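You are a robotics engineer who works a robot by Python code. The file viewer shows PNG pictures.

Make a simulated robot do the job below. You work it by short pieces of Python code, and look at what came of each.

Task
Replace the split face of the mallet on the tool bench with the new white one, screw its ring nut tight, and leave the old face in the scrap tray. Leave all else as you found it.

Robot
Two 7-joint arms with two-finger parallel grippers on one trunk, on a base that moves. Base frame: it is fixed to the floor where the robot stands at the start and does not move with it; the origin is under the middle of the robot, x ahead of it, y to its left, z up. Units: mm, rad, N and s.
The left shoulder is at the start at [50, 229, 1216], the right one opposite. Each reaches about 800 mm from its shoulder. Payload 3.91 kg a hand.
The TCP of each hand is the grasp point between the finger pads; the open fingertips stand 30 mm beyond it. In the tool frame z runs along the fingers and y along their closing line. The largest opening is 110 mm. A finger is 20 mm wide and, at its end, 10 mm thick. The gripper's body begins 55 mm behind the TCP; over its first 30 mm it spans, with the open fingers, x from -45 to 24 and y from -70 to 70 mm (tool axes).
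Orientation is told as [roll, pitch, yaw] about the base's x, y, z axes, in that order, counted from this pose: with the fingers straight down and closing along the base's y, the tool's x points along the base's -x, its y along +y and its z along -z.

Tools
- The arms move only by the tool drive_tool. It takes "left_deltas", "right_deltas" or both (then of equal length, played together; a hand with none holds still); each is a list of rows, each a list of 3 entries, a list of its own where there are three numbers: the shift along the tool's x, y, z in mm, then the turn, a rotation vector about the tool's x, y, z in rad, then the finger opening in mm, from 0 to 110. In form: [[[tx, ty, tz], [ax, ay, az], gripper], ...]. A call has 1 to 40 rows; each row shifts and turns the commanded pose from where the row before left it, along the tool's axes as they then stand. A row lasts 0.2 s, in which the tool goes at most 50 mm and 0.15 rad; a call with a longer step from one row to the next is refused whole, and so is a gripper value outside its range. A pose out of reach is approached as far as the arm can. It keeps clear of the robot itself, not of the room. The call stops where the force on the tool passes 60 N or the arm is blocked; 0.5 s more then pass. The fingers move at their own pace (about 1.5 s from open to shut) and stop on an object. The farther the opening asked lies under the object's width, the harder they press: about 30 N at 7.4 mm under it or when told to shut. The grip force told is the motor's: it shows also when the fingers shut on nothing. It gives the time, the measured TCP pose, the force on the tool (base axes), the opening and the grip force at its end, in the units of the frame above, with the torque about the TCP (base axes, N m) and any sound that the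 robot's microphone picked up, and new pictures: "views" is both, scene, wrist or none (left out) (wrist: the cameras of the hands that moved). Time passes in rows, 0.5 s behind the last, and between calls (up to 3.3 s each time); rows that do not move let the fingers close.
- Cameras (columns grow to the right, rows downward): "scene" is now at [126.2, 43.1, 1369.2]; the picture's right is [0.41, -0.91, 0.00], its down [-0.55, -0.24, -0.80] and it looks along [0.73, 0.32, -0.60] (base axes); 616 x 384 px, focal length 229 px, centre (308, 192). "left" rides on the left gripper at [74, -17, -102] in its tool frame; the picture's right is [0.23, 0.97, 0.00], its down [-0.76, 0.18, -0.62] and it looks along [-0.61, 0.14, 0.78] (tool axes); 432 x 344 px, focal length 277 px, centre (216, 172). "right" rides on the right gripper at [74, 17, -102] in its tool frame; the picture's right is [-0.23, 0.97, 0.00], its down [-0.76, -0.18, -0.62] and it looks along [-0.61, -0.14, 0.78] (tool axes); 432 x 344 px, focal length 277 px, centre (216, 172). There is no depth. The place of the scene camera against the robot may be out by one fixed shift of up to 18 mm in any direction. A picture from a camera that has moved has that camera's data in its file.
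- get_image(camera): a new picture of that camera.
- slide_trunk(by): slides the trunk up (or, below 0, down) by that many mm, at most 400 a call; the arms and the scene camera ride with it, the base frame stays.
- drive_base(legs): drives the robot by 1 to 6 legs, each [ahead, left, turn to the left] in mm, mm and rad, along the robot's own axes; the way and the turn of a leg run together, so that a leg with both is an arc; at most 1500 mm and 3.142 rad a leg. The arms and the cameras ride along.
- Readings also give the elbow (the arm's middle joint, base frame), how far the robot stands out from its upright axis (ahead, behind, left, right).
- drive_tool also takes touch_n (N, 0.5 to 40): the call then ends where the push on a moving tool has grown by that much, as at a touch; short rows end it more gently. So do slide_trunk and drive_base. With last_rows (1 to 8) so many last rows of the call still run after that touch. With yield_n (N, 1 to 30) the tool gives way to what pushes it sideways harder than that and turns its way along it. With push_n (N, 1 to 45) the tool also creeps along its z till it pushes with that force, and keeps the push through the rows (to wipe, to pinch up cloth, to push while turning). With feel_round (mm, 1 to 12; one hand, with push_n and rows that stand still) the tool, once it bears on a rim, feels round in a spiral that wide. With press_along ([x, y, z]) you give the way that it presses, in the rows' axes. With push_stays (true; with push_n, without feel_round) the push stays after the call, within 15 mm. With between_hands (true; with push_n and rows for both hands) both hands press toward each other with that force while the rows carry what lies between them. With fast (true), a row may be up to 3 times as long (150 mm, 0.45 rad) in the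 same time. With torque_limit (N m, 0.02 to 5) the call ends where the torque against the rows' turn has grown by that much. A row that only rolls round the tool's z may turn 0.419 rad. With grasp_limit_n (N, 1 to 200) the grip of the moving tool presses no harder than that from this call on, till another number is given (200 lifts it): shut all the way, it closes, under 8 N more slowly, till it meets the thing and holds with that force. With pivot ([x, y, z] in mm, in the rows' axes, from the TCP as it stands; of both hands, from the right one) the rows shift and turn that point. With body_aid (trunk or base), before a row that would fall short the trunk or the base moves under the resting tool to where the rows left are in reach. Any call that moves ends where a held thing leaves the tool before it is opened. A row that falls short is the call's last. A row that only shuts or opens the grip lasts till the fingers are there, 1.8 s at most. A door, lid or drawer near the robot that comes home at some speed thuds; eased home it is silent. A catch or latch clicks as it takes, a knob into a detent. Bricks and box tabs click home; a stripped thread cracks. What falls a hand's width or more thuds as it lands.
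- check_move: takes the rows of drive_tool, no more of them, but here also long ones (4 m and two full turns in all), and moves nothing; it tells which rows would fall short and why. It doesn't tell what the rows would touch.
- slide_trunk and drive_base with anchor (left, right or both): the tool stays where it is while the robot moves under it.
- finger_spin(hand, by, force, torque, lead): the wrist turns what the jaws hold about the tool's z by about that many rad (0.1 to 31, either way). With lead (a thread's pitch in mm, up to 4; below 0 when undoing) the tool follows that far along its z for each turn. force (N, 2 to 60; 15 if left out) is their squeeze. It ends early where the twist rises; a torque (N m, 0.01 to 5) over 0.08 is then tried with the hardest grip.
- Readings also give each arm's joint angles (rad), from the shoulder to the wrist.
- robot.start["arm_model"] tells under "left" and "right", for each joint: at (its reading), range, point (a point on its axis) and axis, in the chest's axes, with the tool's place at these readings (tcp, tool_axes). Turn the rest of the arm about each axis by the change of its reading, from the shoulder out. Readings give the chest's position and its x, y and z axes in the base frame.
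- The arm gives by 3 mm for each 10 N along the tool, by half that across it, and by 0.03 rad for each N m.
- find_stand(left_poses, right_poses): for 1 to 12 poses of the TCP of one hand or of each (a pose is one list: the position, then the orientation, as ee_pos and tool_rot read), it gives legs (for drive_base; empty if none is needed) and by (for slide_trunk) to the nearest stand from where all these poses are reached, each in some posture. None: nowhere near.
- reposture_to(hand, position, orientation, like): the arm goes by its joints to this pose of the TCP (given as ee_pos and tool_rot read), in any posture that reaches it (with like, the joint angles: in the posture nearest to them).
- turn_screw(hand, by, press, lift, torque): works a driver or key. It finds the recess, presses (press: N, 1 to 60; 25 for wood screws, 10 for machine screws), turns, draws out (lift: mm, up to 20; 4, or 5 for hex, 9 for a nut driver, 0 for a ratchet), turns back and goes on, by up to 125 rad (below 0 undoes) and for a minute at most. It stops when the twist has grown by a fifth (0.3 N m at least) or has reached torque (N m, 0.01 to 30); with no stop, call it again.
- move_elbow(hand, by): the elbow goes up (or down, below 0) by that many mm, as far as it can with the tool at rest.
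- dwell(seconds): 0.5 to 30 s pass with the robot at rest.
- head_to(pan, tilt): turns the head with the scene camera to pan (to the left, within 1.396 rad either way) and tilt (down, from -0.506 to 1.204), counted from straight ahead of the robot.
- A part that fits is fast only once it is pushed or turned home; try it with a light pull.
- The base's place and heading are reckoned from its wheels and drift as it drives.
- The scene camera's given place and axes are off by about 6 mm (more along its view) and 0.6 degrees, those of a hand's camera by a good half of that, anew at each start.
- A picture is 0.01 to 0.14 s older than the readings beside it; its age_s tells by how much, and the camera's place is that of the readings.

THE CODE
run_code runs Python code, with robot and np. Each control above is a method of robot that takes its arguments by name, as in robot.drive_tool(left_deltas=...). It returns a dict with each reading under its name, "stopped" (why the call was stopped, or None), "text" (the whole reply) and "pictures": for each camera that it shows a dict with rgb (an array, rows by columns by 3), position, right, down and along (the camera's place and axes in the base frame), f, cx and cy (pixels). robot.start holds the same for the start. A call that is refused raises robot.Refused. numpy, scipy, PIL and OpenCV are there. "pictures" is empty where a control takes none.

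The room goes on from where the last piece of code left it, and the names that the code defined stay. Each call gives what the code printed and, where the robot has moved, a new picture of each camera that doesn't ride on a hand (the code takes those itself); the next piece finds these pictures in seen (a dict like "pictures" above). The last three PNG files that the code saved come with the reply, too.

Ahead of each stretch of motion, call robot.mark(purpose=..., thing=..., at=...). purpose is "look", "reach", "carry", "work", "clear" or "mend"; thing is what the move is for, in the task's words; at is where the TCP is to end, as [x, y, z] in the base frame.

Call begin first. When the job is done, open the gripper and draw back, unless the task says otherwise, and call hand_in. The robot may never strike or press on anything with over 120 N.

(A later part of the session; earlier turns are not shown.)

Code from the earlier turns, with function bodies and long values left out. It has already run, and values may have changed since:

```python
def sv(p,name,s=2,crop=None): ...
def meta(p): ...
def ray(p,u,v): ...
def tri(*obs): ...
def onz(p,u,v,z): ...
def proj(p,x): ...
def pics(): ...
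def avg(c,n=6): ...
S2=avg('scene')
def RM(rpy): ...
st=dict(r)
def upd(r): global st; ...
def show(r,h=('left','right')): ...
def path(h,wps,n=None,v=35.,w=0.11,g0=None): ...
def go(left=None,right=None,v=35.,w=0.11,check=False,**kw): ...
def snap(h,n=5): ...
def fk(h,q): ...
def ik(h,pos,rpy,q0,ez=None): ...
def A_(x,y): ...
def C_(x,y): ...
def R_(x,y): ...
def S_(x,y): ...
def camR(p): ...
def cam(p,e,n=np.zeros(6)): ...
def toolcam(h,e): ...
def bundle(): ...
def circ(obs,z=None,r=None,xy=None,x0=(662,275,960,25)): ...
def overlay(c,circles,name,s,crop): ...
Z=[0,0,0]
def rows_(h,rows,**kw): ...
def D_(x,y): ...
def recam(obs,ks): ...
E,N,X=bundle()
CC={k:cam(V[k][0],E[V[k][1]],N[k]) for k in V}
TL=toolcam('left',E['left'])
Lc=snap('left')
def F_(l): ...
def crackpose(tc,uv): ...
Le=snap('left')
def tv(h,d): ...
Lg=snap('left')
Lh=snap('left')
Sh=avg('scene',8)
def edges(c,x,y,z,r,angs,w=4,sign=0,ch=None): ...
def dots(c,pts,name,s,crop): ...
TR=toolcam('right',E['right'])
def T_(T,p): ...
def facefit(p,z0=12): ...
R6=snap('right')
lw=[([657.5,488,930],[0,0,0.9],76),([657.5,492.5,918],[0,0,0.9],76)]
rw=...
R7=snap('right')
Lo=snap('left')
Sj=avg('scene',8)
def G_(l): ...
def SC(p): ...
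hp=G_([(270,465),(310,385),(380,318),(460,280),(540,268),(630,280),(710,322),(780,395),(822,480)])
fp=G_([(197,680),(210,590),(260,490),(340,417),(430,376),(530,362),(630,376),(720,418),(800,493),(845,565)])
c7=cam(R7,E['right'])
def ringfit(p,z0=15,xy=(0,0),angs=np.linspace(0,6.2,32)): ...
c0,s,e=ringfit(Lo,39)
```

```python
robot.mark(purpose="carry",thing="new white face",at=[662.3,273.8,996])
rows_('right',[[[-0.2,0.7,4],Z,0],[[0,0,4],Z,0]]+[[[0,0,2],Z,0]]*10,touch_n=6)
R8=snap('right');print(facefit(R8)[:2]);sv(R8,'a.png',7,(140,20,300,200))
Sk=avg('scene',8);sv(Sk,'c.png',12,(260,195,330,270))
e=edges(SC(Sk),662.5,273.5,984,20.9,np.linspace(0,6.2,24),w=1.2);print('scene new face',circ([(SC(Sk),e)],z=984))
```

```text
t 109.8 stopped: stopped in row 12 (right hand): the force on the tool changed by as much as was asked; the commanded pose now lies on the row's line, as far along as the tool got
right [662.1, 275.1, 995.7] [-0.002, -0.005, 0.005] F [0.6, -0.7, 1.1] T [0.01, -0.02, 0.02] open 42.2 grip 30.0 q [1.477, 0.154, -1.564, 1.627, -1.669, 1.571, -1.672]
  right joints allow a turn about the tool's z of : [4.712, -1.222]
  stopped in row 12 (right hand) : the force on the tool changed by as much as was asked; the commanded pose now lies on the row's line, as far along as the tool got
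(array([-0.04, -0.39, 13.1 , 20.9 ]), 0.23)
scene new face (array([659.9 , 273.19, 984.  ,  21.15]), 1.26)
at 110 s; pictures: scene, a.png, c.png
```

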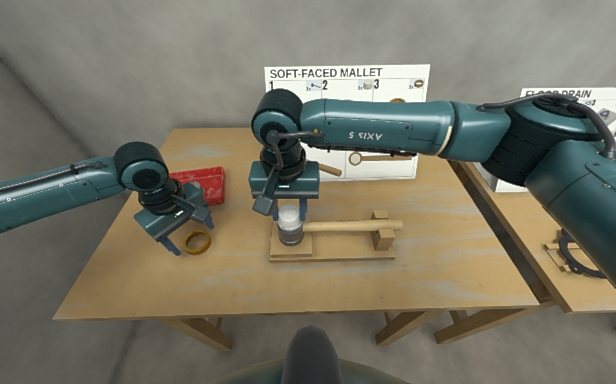

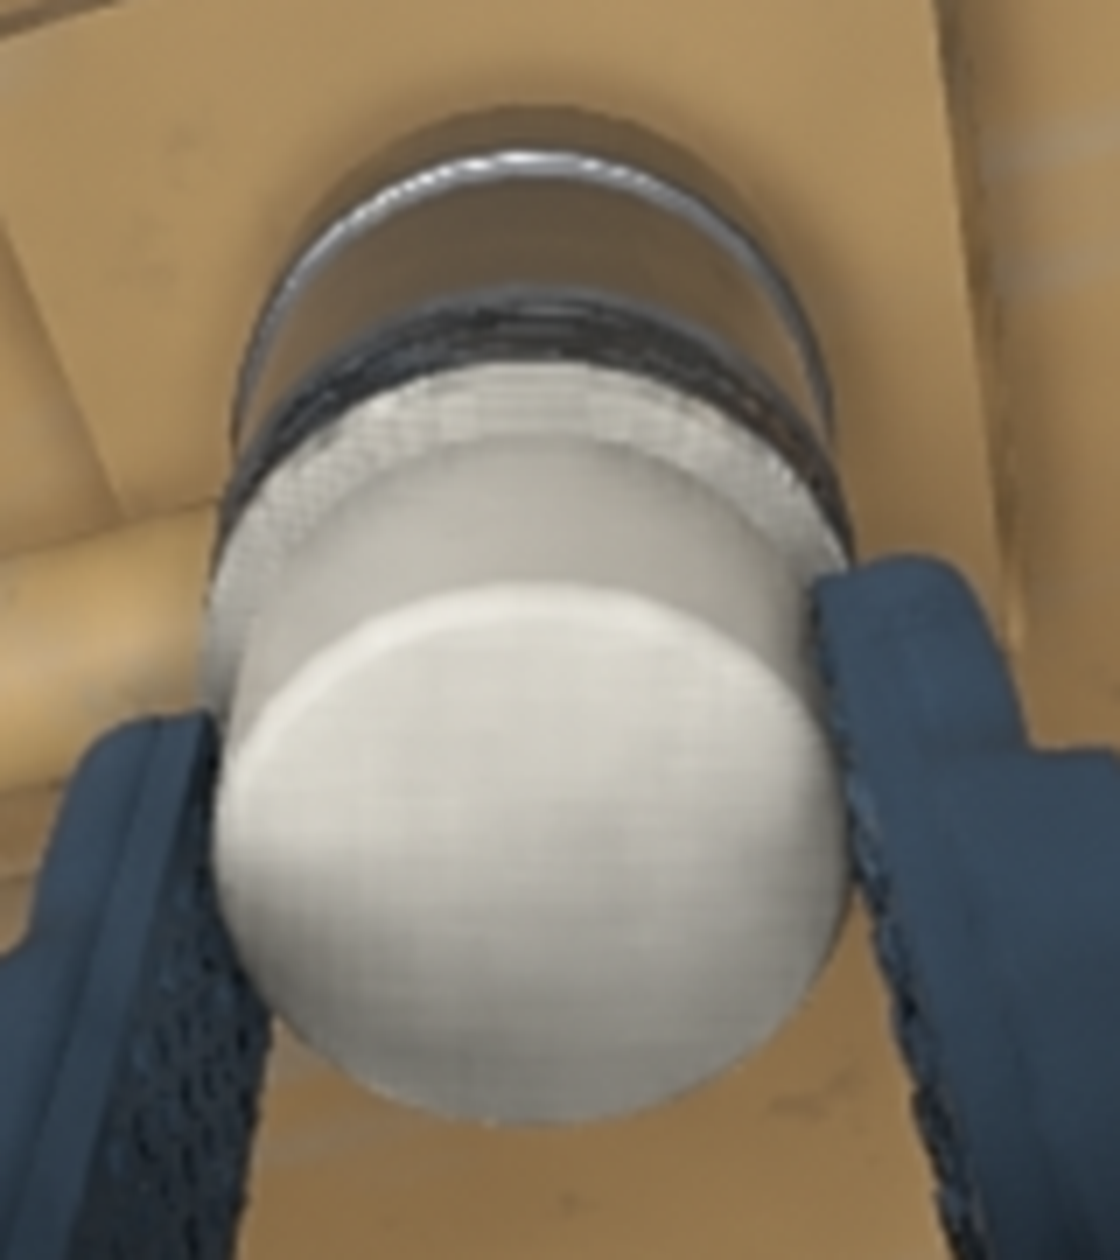

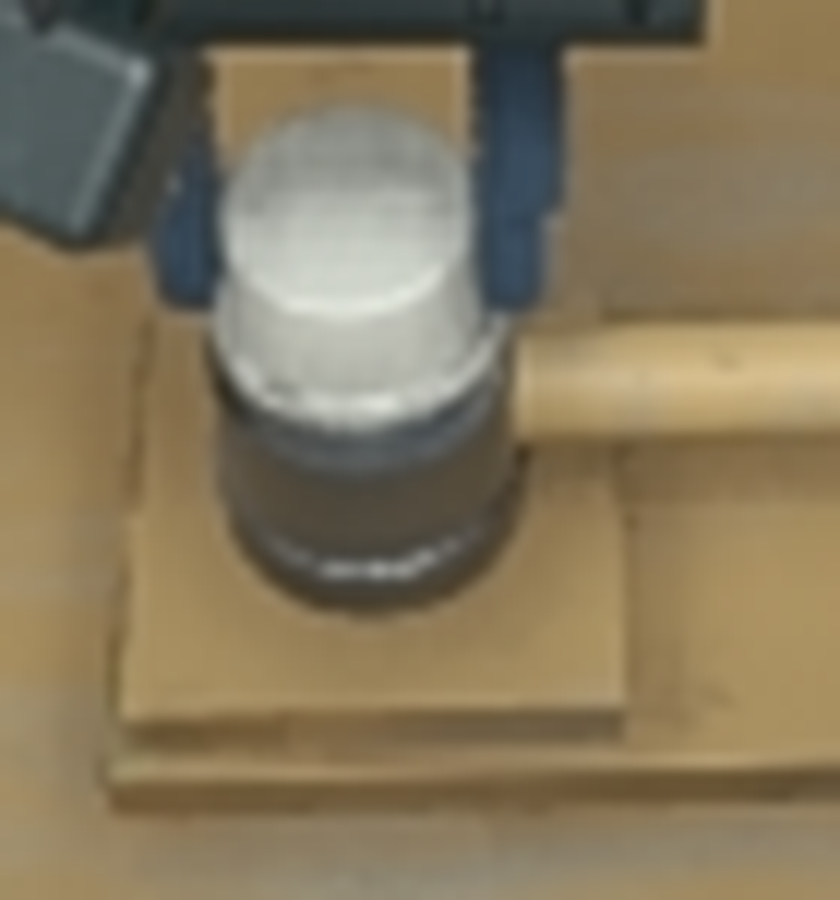

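```python
robot.mark(purpose="clear",thing="new white face",at=[655,-30,1080])
rows_('right',[[Z,Z,64]])
Lp=snap('left');c0,s,e=ringfit(Lp,40,(-2,0));print('ring',c0,s)
assert abs(c0[0]+2.3)<2 and abs(c0[1])<2 and s<1
rr=path('right',[([662,274,1030],[0,0,0],70),([660,180,1070],[0,0,-0.1],80),([655,-30,1080],[0,0,-0.3],80)],v=33)
tg=np.array(st['left_ee_pos'])+RM(st['left_tool_rot'])@np.array([c0[0]-0.1,c0[1]-0.5,c0[2]-16.5]);print(tg)
lr=path('left',[(tg,[0.001,0.001,0.9],74)],n=len(rr))
robot.mark(purpose="reach",thing="ring nut",at=tg.tolist())
r=upd(robot.drive_tool(left_deltas=lr,right_deltas=rr));show(r)
Lq=snap('left');c0,s,e=ringfit(Lq,16);print('ring',c0,s);dots(Lq,e,'a.png',6,(120,40,320,220))
Sl=avg('scene',8);sv(Sl,'c.png',12,(260,195,330,270))
```

```text
t 110.6 stopped: None
right [661.0, 273.0, 994.8] [-0.002, -0.003, 0.005] F [0.1, -0.4, 0.5] T [-0.01, 0.02, 0.04] open 64.4 grip 0.1 q [1.477, 0.154, -1.564, 1.63, -1.67, 1.571, -1.669]
  left_mean force : [-0.2, 0.0, 0.18]
  right_mean force : [0.48, 0.45, 0.05]
  right joints allow a turn about the tool's z of : [4.712, -1.222]
ring [-2.13 -0.59 39.87 28.5 ] 0.39
[657.69642931 494.31433732 894.12341517]
t 113.7 stopped: None
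left [658.4, 493.7, 895.2] [0.0, 0.003, 0.9] F [0.5, -0.5, -0.2] T [0.03, 0.03, -0.02] open 74.1 grip 0.1 q [1.059, 1.021, -1.382, 1.934, 1.236, -1.429, 1.813]
right [655.1, -28.9, 1080.4] [0.003, 0.002, -0.302] F [-0.1, -1.0, -0.2] T [0.0, 0.01, -0.01] open 80.2 grip 0.1 q [1.539, 1.079, -1.356, 2.028, -1.497, 1.742, -1.887]
  left joints allow a turn about the tool's z of : [4.887, -1.222]
  right joints allow a turn about the tool's z of : [4.887, -1.047]
ring [-0.14  0.75 18.82 28.5 ] 0.35
at 114 s; pictures: scene, a.png, c.png
```

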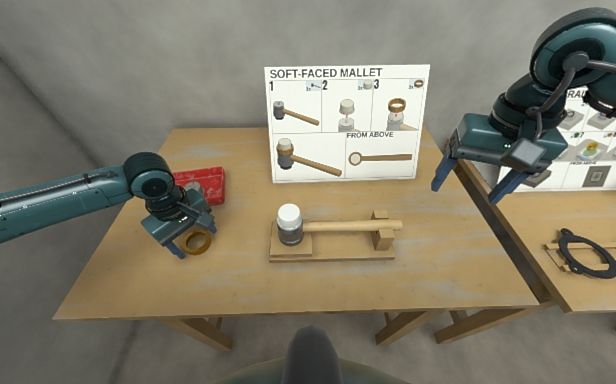

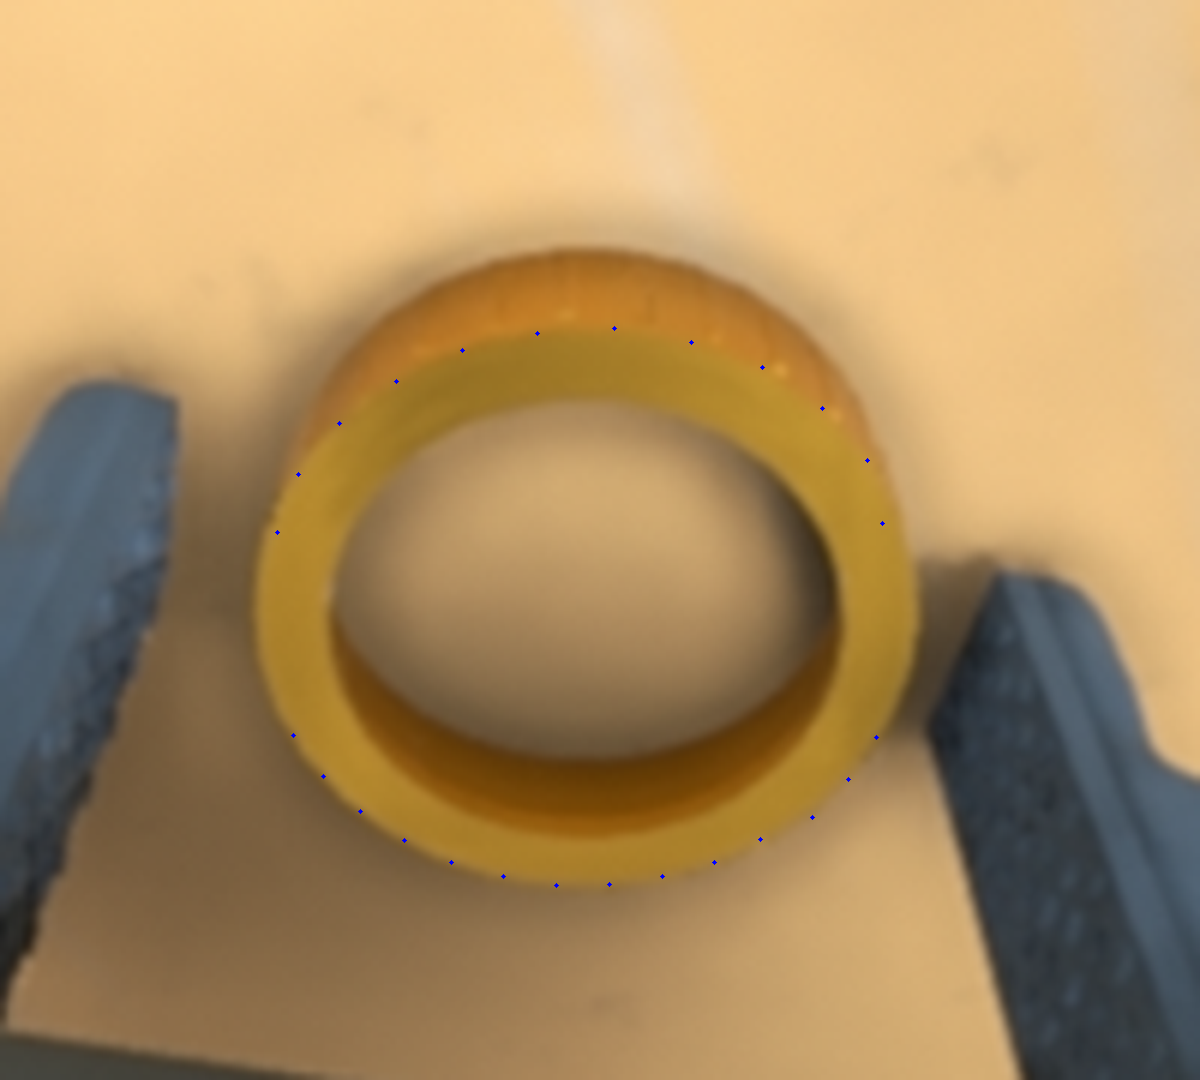

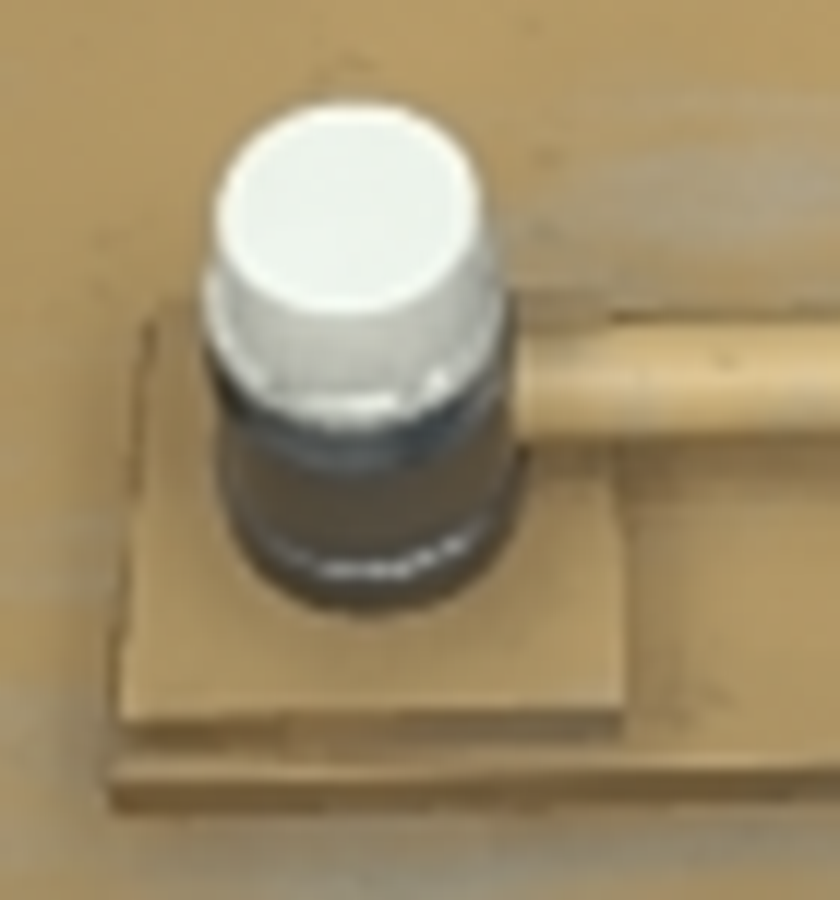

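```python
rows_('left',[[[0,0.3,1.8],Z,66],[Z,Z,0],[Z,Z,0]])
Lr=snap('left');print(ringfit(Lr,16)[:2])
assert 54<st['left_opening']<59
robot.mark(purpose="carry",thing="ring nut",at=[662.4,274,985])
go([([658,490,930],[0,0,0.9],0),([659,410,1020],[0,0,1.05],0),([662,290,1040],[0,0,1.28],0),([662.4,274.3,1025],[0,0,1.3],0)],v=28)
Ls=snap('left');print(ringfit(Ls,16)[:2]);sv(Ls,'a.png',7,(140,20,300,200));sv(Lg,'b.png',7,(140,20,300,200))
Sm=avg('scene',8);sv(Sm,'c.png',12,(260,185,330,260))
```

```text
t 114.8 stopped: None
left [658.1, 493.9, 893.6] [0.0, 0.003, 0.9] F [-0.8, 0.0, 0.2] T [-0.02, 0.0, -0.01] open 57.3 grip 29.9 q [1.056, 1.019, -1.382, 1.932, 1.234, -1.428, 1.812]
  left_mean force : [0.35, -0.08, 0.17]
  right_mean force : [-0.02, -0.1, -0.18]
  left joints allow a turn about the tool's z of : [4.887, -1.222]
(array([ 0.  ,  0.67, 17.38, 28.5 ]), 0.57)
t 117.9 stopped: None
left [661.6, 273.5, 1025.1] [-0.004, -0.006, 1.303] F [-0.2, 0.3, 0.1] T [0.01, -0.01, -0.01] open 57.3 grip 29.9 q [1.393, 0.389, -1.379, 1.831, 1.435, -1.735, 2.716]
  left joints allow a turn about the tool's z of : [5.585, -0.349]
(array([-1.000e-02,  6.800e-01,  1.768e+01,  2.850e+01]), 0.57)
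at 118 s; pictures: scene, a.png, b.png, c.png
```

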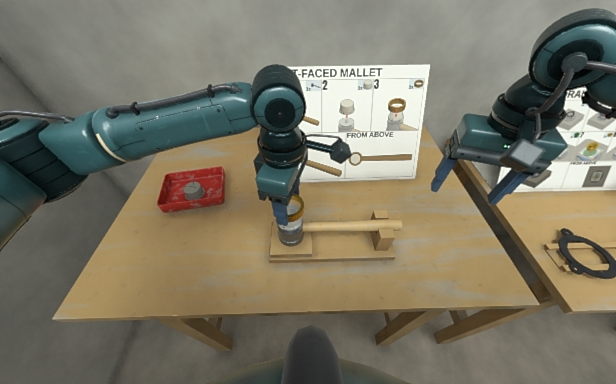

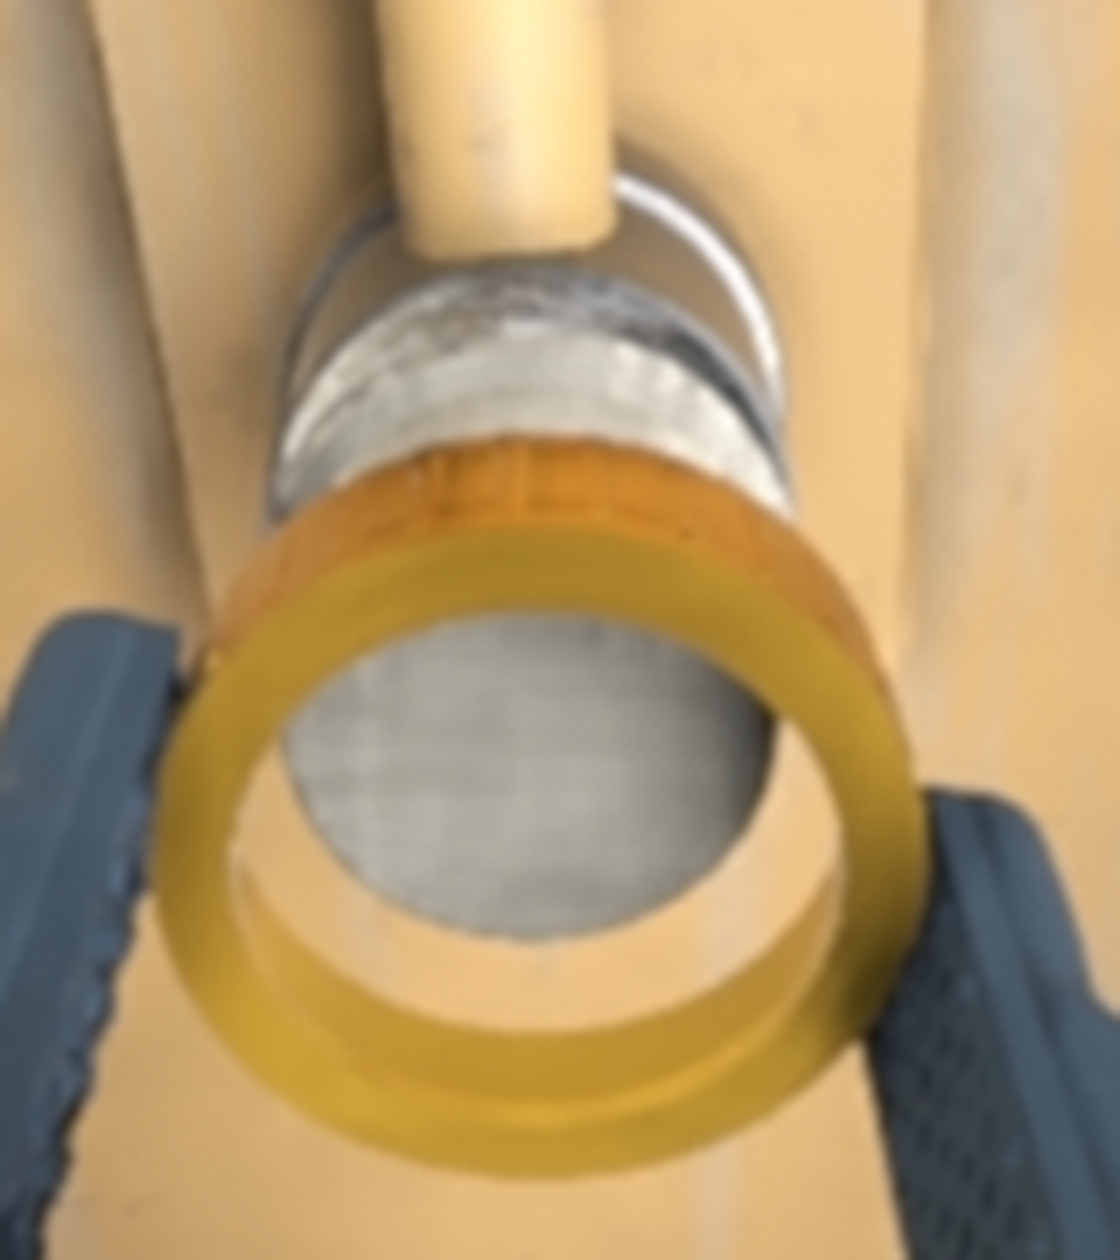

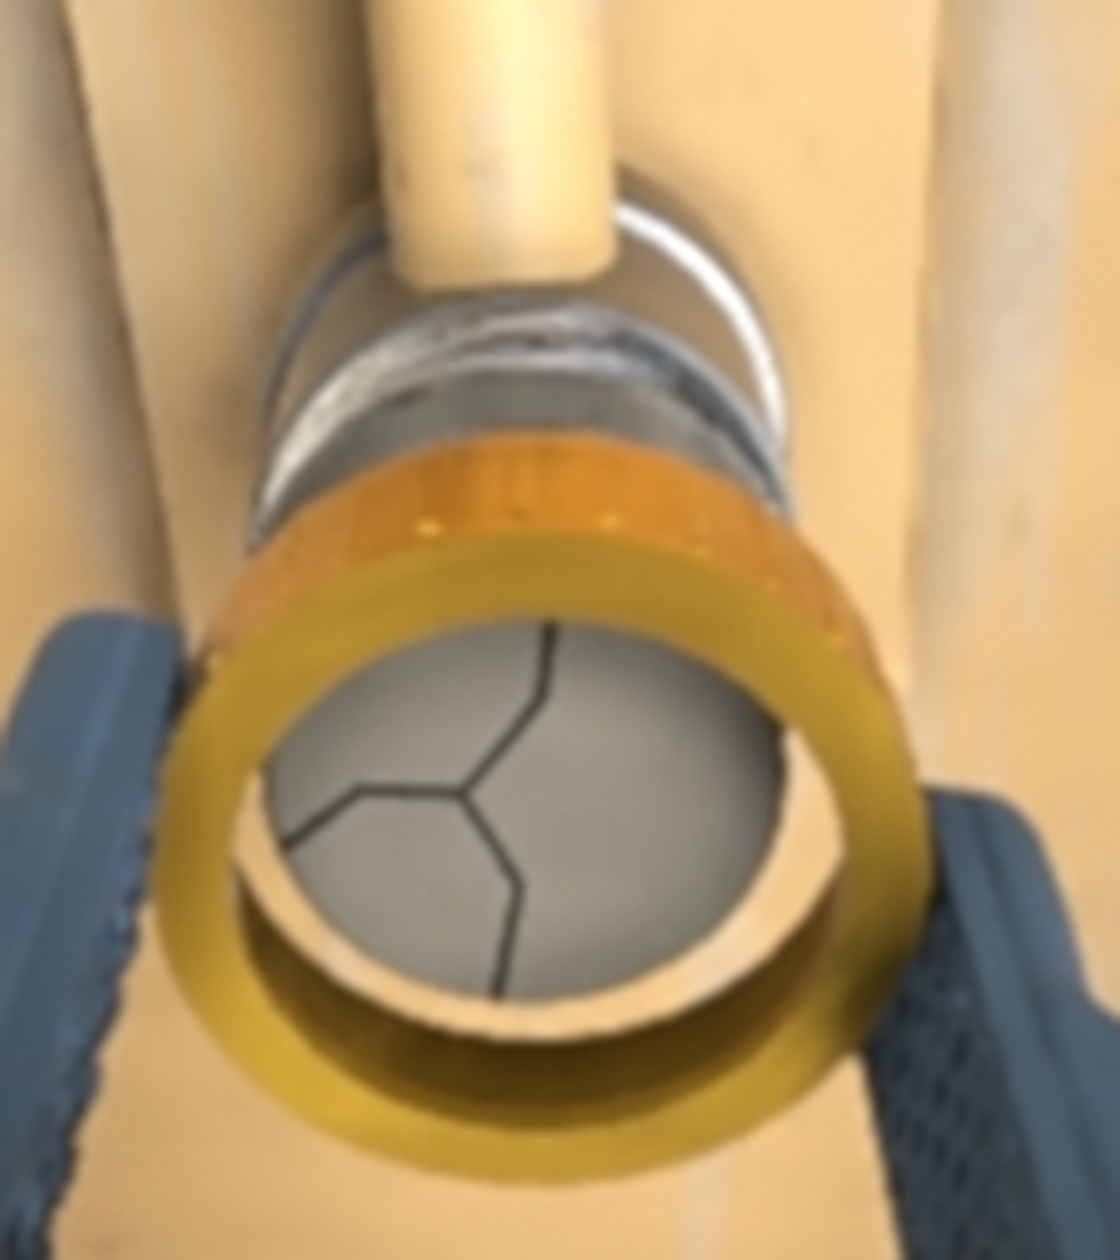

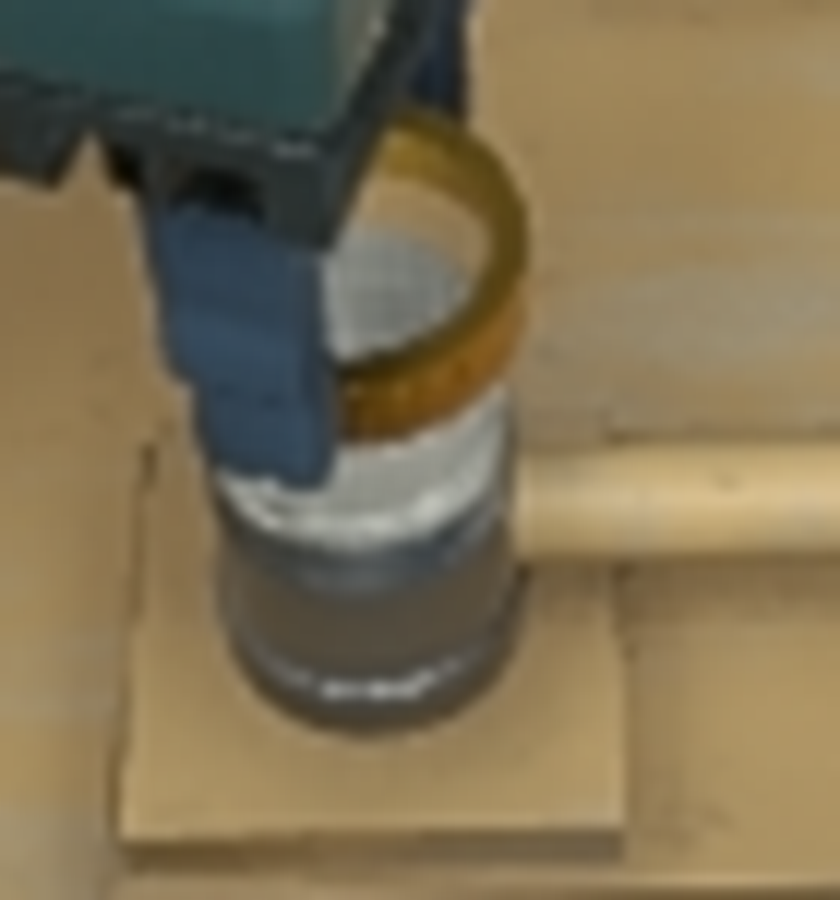

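```python
def farface(p,z,xy=(0,0),span=1.4):
    c0=np.array([*xy,z,20.9])
    for w in (4,2):
        e=edges(T_(TL,p),*c0,np.linspace(np.pi-0.23-span,np.pi-0.23+span,20),w=w);c0,s=circ([(TL,e)],z=z,x0=c0)
    return c0,s,circ([(TL,e)],z=z,r=20.9,x0=c0)[0],circ([(TL,e)],r=20.9,x0=c0)[0]
print('now',farface(Ls,41.5));print('Lg',farface(Lg,30));print('Le',farface(Le,2,span=1.0));print('Lc',farface(Lc,-5.4,span=1.2))
print('ring',circ([(TL,G_([(540,528),(380,560),(240,660),(155,860),(200,1015),(340,1135),(540,1180),(740,1135),(870,1025),(928,860),(840,665),(700,562)]))],r=28.5,x0=(0,0,16,28)))
print('ring Lg',circ([(TL,G_([(540,533),(380,563),(240,663),(153,860),(195,1015),(335,1140),(540,1188),(740,1143),(872,1030),(930,860),(840,668),(700,565)]))],r=28.5,x0=(0,0,16,28)))
```

```text
now (array([-0.33, -0.56, 41.5 , 20.9 ]), 0.07, array([-0.33, -0.56, 41.5 , 20.9 ]), array([-0.33, -0.56, 41.49, 20.9 ]))
Lg (array([-4.75,  0.33, 30.  , 19.23]), 0.83, array([-2.67, -0.17, 30.  , 20.9 ]), array([-10.5 ,   1.57,  39.77,  20.9 ]))
Le (array([ 1.46, -0.33,  2.  , 20.3 ]), 0.06, array([ 2.15, -0.49,  2.  , 20.9 ]), array([-0.77,  0.17,  5.08, 20.9 ]))
Lc (array([ 1.700e+00,  1.000e-02, -5.400e+00,  2.051e+01]), 0.06, array([ 2.17, -0.1 , -5.4 , 20.9 ]), array([ 0.27,  0.34, -3.56, 20.9 ]))
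ring (array([-0.37,  0.46, 17.95, 28.5 ]), 0.23)
ring Lg (array([-0.23,  0.44, 16.91, 28.5 ]), 0.22)
at 118 s; pictures: none, as the robot has not moved
```

```python
robot.mark(purpose="carry",thing="ring nut",at=[662.4,274,985])
rows_('left',[[[-0.5,-1.0,4],tv('left',[0.003,0.004,0]),0]]+[[[0,0,5],Z,0]]*5+[[[0,0,2.5],Z,0]]*7,touch_n=4)
Lt=snap('left');print(ringfit(Lt,16)[:2],farface(Lt,3,span=1.0));sv(Lt,'a.png',7,(140,40,300,220))
Sm=avg('scene',8);sv(Sm,'c.png',12,(260,185,330,260))
```

```text
t 120.5 stopped: stopped in row 11 (left hand): the force on the tool changed by as much as was asked; the commanded pose now lies on the row's line, as far along as the tool got
left [661.7, 274.1, 987.4] [0.002, -0.003, 1.302] F [-0.7, 2.2, -0.3] T [-0.01, -0.04, 0.02] open 57.3 grip 29.6 q [1.326, 0.393, -1.421, 1.812, 1.365, -1.681, 2.693]
  left joints allow a turn about the tool's z of : [5.585, -0.349]
  stopped in row 11 (left hand) : the force on the tool changed by as much as was asked; the commanded pose now lies on the row's line, as far along as the tool got
(array([ 1.46,  0.79, 13.88, 28.5 ]), 0.96) (array([ 1.51,  0.74,  3.  , 19.98]), 0.22, array([ 2.56,  0.5 ,  3.  , 20.9 ]), array([-1.66,  1.5 ,  7.51, 20.9 ]))
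at 120 s; pictures: scene, a.png, c.png
```

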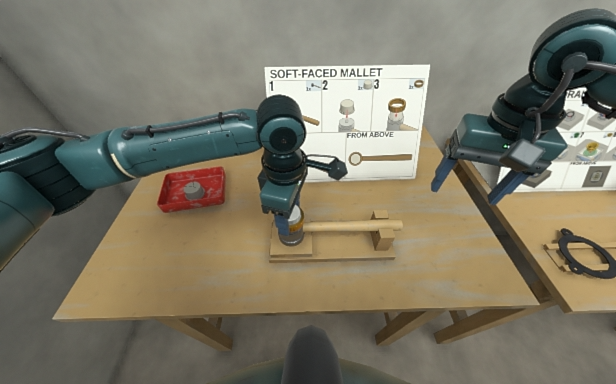

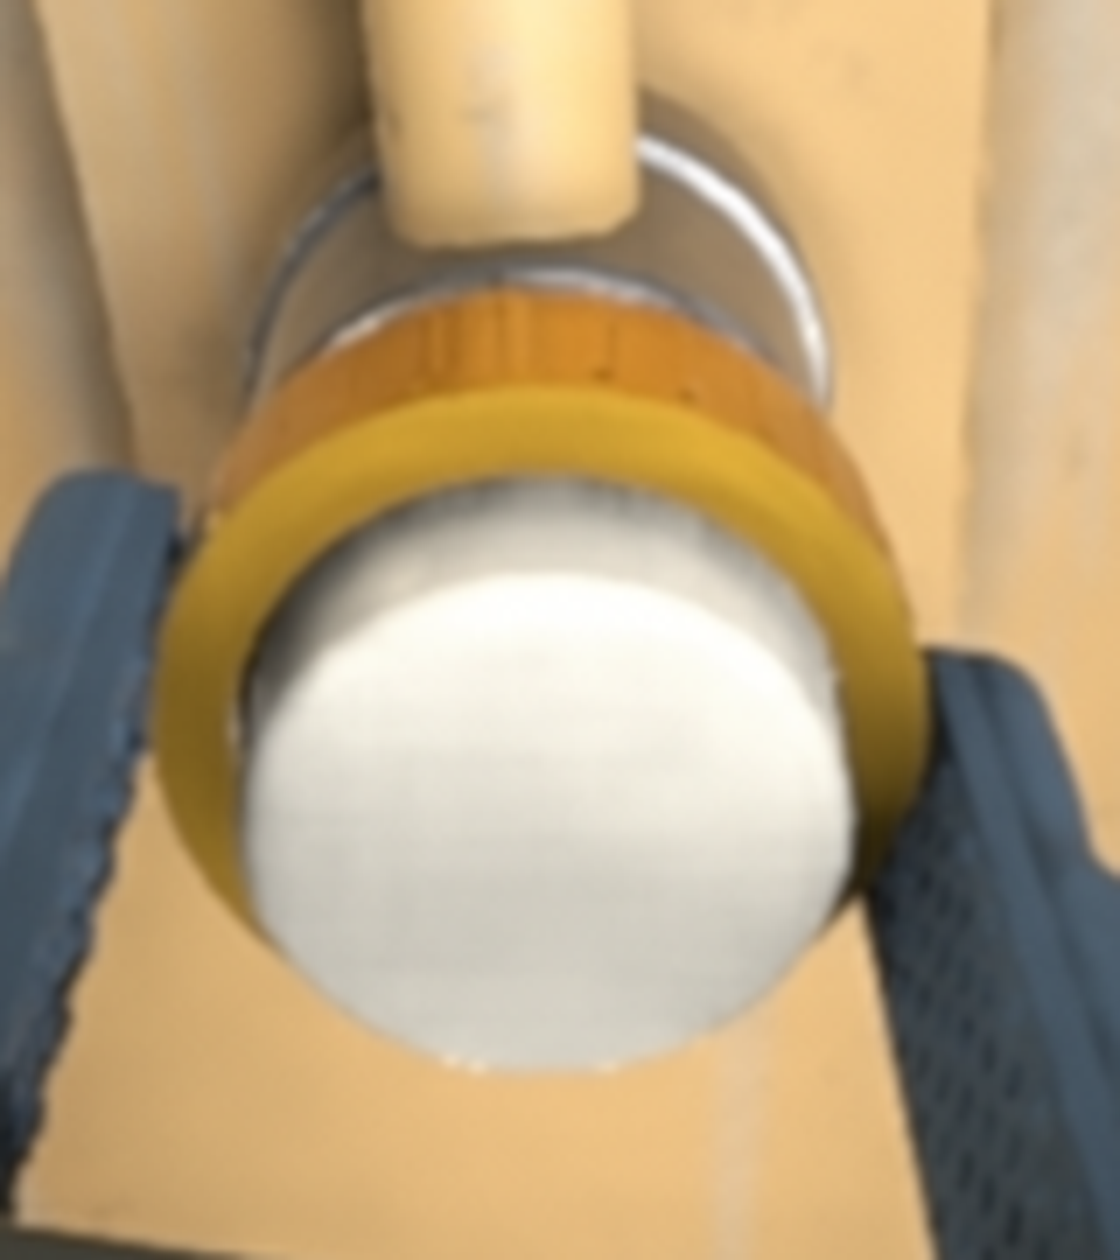

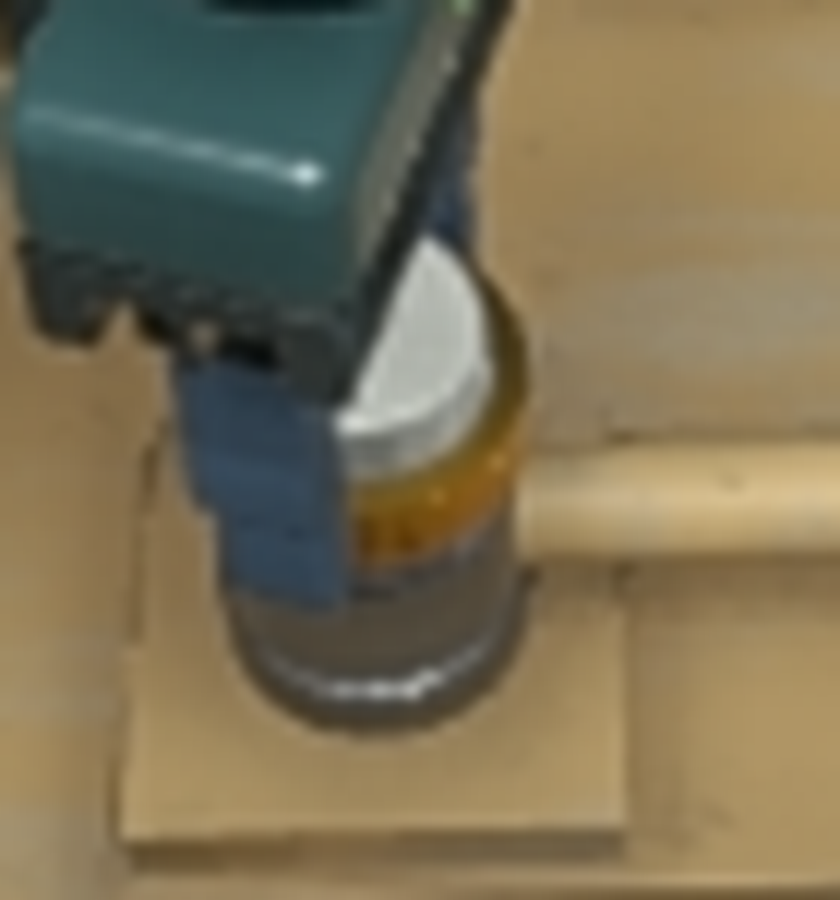

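```python
robot.mark(purpose="work",thing="ring nut",at=[662,274.3,984])
n=17;a=0.3
rows_('left',[[[-0.3,0.6,1.2],[0,0,0.1],0]]+[[[0,0,2.3*a/(2*np.pi)],[0,0,a],0]]*n+[[Z,Z,0]]*2,push_n=5,torque_limit=0.35)
Lu=snap('left');print(farface(Lu,1,span=1.0));sv(Lu,'a.png',7,(140,40,300,220))
Sm=avg('scene',8);sv(Sm,'c.png',8,(250,170,420,280))
```

```text
t 124.6 stopped: None
left [662.1, 274.0, 985.4] [-0.002, -0.002, 2.382] F [-0.2, 0.9, 4.8] T [-0.01, 0.05, 0.07] open 57.3 grip 29.9 q [1.449, 0.405, -1.564, 1.815, 1.45, -1.559, -2.489]
  left_mean force : [-1.65, 1.53, 5.0]
  right_mean force : [-0.11, 0.41, 0.2]
  left joints allow a turn about the tool's z of : [0.524, -5.585]
(array([ 1.63,  0.19,  1.  , 20.42]), 0.08, array([ 2.18,  0.07,  1.  , 20.9 ]), array([-0.12,  0.6 ,  3.41, 20.9 ]))
at 125 s; pictures: scene, a.png, c.png
```

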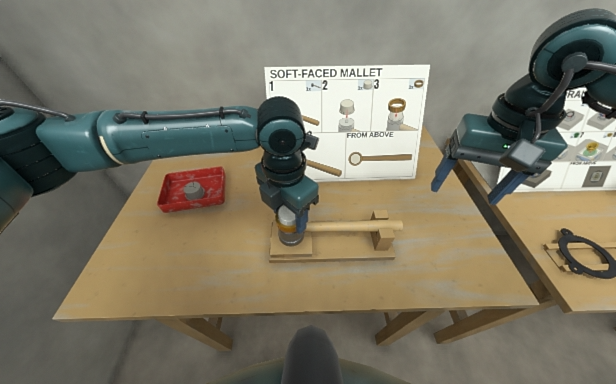

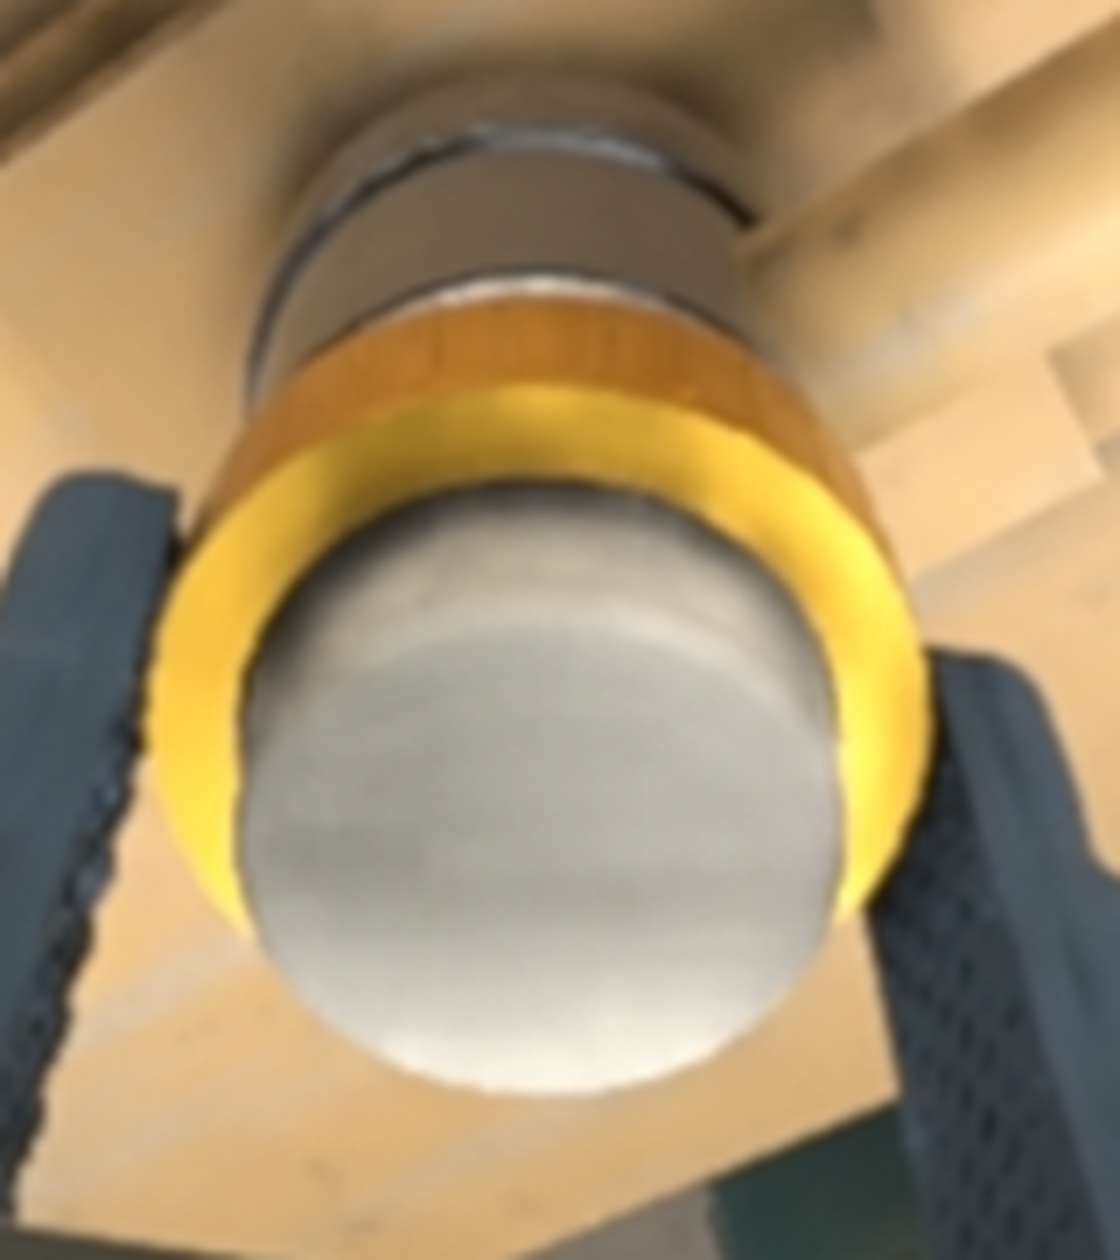

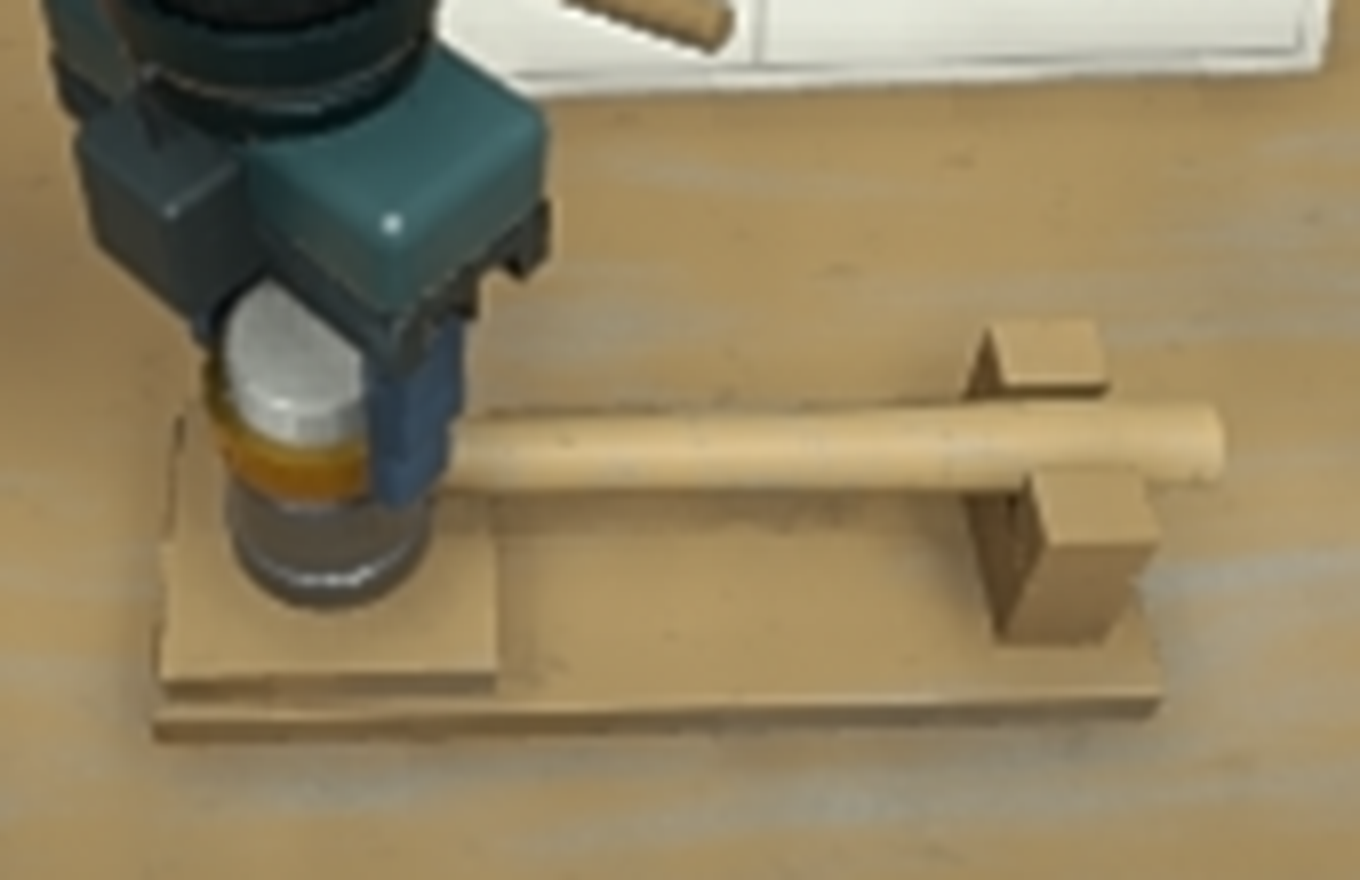

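```python
def stroke(back=5.3,fwd=5.3,dz=0.,a=0.35,lim=0.35):
    nb=int(np.ceil(back/0.41));nf=int(np.ceil(fwd/a))
    r=upd(robot.drive_tool(left_deltas=[[Z,Z,70]]+[[Z,[0,0,-back/nb],70]]*nb+([[[0,0,dz],Z,66]] if dz else [])+[[Z,Z,0]]));show(r,'left')
    assert r['stopped'] is None and 55<r['left_opening']<59
    return rows_('left',[[[0,0,2.1*fwd/nf/(2*np.pi)],[0,0,fwd/nf],0]]*nf,push_n=4,torque_limit=lim)
robot.mark(purpose="work",thing="ring nut",at=[662,274,977])
r=stroke()
Lv=snap('left');print(farface(Lv,-1,span=1.0))
if r['stopped'] is None and abs(r['left_ee_pos'][2]-982.5)<2.5:
    r=stroke();Lv=snap('left');print(farface(Lv,-3,span=1.0))
sv(Lv,'a.png',7,(140,40,300,220))
```

```text
t 129.6 stopped: None
left [662.5, 273.1, 983.0] [0.003, -0.001, 1.401] F [0.6, -0.4, -0.3] T [-0.03, 0.04, 0.04] open 57.1 grip 29.9 q [1.22, 0.372, -1.307, 1.808, 1.283, -1.772, 2.765]
  left joints allow a turn about the tool's z of : [5.76, -0.349]
t 133.2 stopped: None
left [662.1, 273.9, 981.8] [0.002, -0.004, 2.382] F [-0.7, 0.9, 4.3] T [-0.18, 0.09, 0.02] open 57.1 grip 29.2 q [1.417, 0.4, -1.539, 1.805, 1.433, -1.58, -2.498]
  left joints allow a turn about the tool's z of : [0.524, -5.585]
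(array([-0.56,  0.49, -1.  , 20.64]), 0.09, array([-0.27,  0.42, -1.  , 20.9 ]), array([-1.48,  0.7 ,  0.21, 20.9 ]))
t 138.1 stopped: None
left [661.2, 274.0, 980.0] [0.002, -0.004, 1.397] F [1.5, 0.3, 0.4] T [-0.04, 0.11, 0.04] open 56.7 grip 29.7 q [1.197, 0.368, -1.295, 1.812, 1.258, -1.78, 2.761]
  left joints allow a turn about the tool's z of : [5.76, -0.349]
t 141.8 stopped: None
left [661.0, 272.9, 977.2] [-0.001, -0.002, 2.382] F [3.2, -0.4, 3.6] T [0.1, -0.06, 0.05] open 56.7 grip 29.8 q [1.412, 0.4, -1.548, 1.81, 1.421, -1.571, -2.492]
  left joints allow a turn about the tool's z of : [0.524, -5.585]
(array([-2.85,  0.92, -3.  , 21.08]), 0.12, array([-3.05,  0.96, -3.  , 20.9 ]), array([-2.08,  0.74, -3.92, 20.9 ]))
at 142 s; pictures: scene, a.png
```

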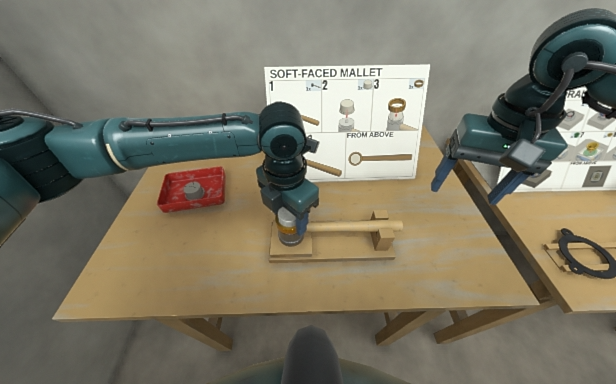

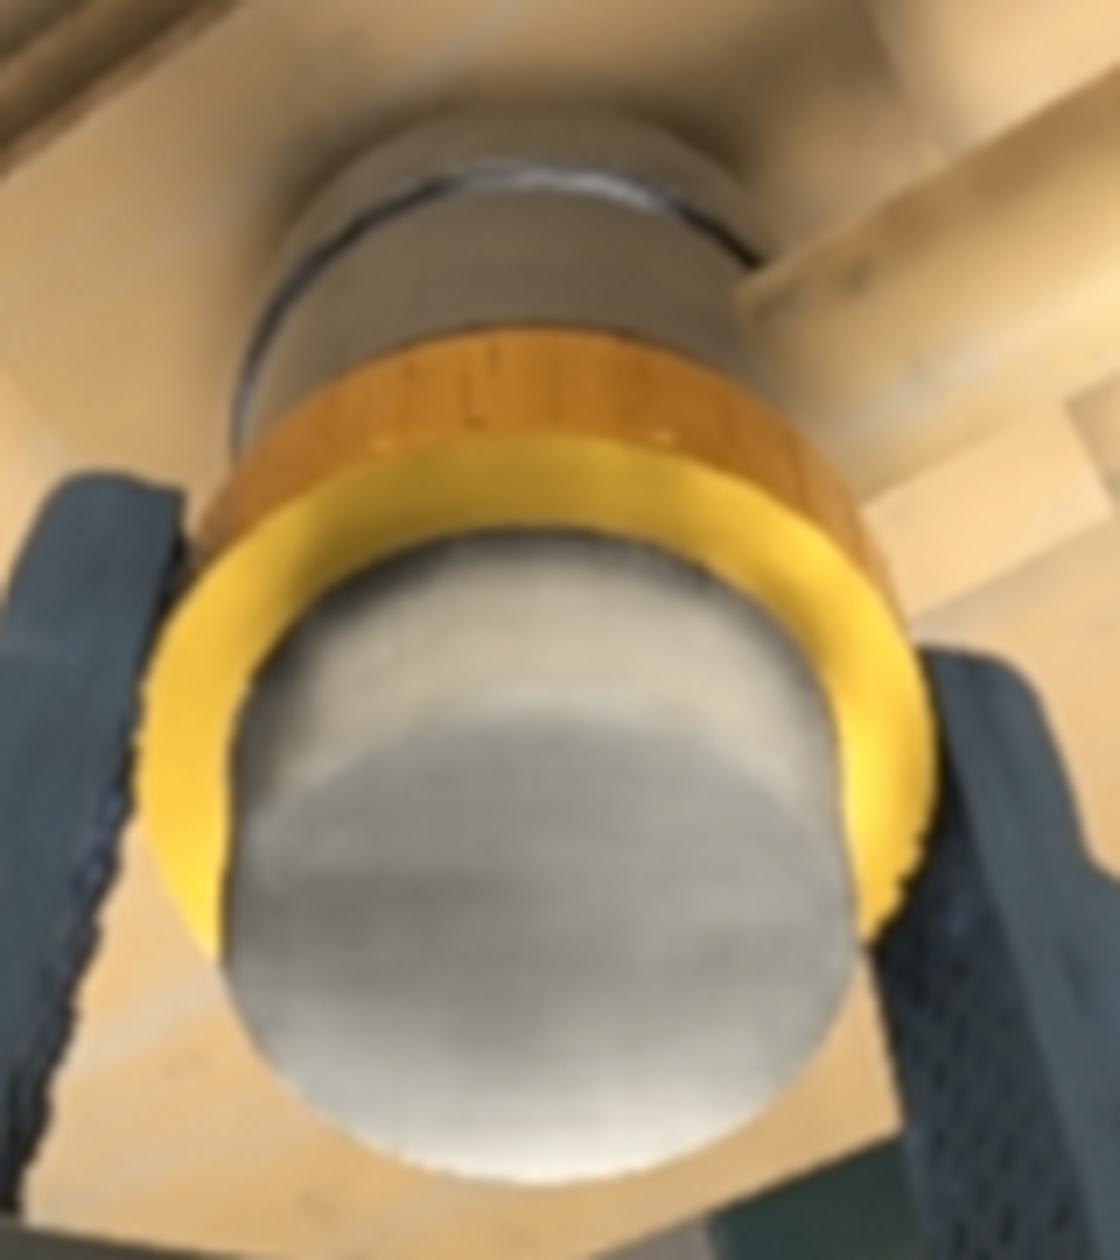

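```python
nb=13
rows_('left',[[Z,Z,70]]+[[tv('left',[0,1.0,2.8]),[0,0,-0.1],70]]+[[Z,[0,0,-5.2/nb],70]]*nb)
Lw=snap('left');print(farface(Lw,-3,span=1.0));sv(Lw,'a.png',7,(140,40,300,220))
Sm=avg('scene',8);sv(Sm,'c.png',8,(250,170,420,280))
```

```text
t 145.5 stopped: None
left [660.2, 274.7, 978.5] [0.004, -0.003, 1.407] F [0.1, -0.6, -0.3] T [-0.04, -0.01, 0.01] open 69.3 grip 0.0 q [1.187, 0.372, -1.29, 1.817, 1.253, -1.785, 2.77]
  left joints allow a turn about the tool's z of : [5.76, -0.349]
(array([-0.14, -1.49, -3.  , 20.93]), 0.14, array([-0.17, -1.48, -3.  , 20.9 ]), array([ 0.09, -1.54, -3.25, 20.9 ]))
at 145 s; pictures: scene, a.png, c.png
```

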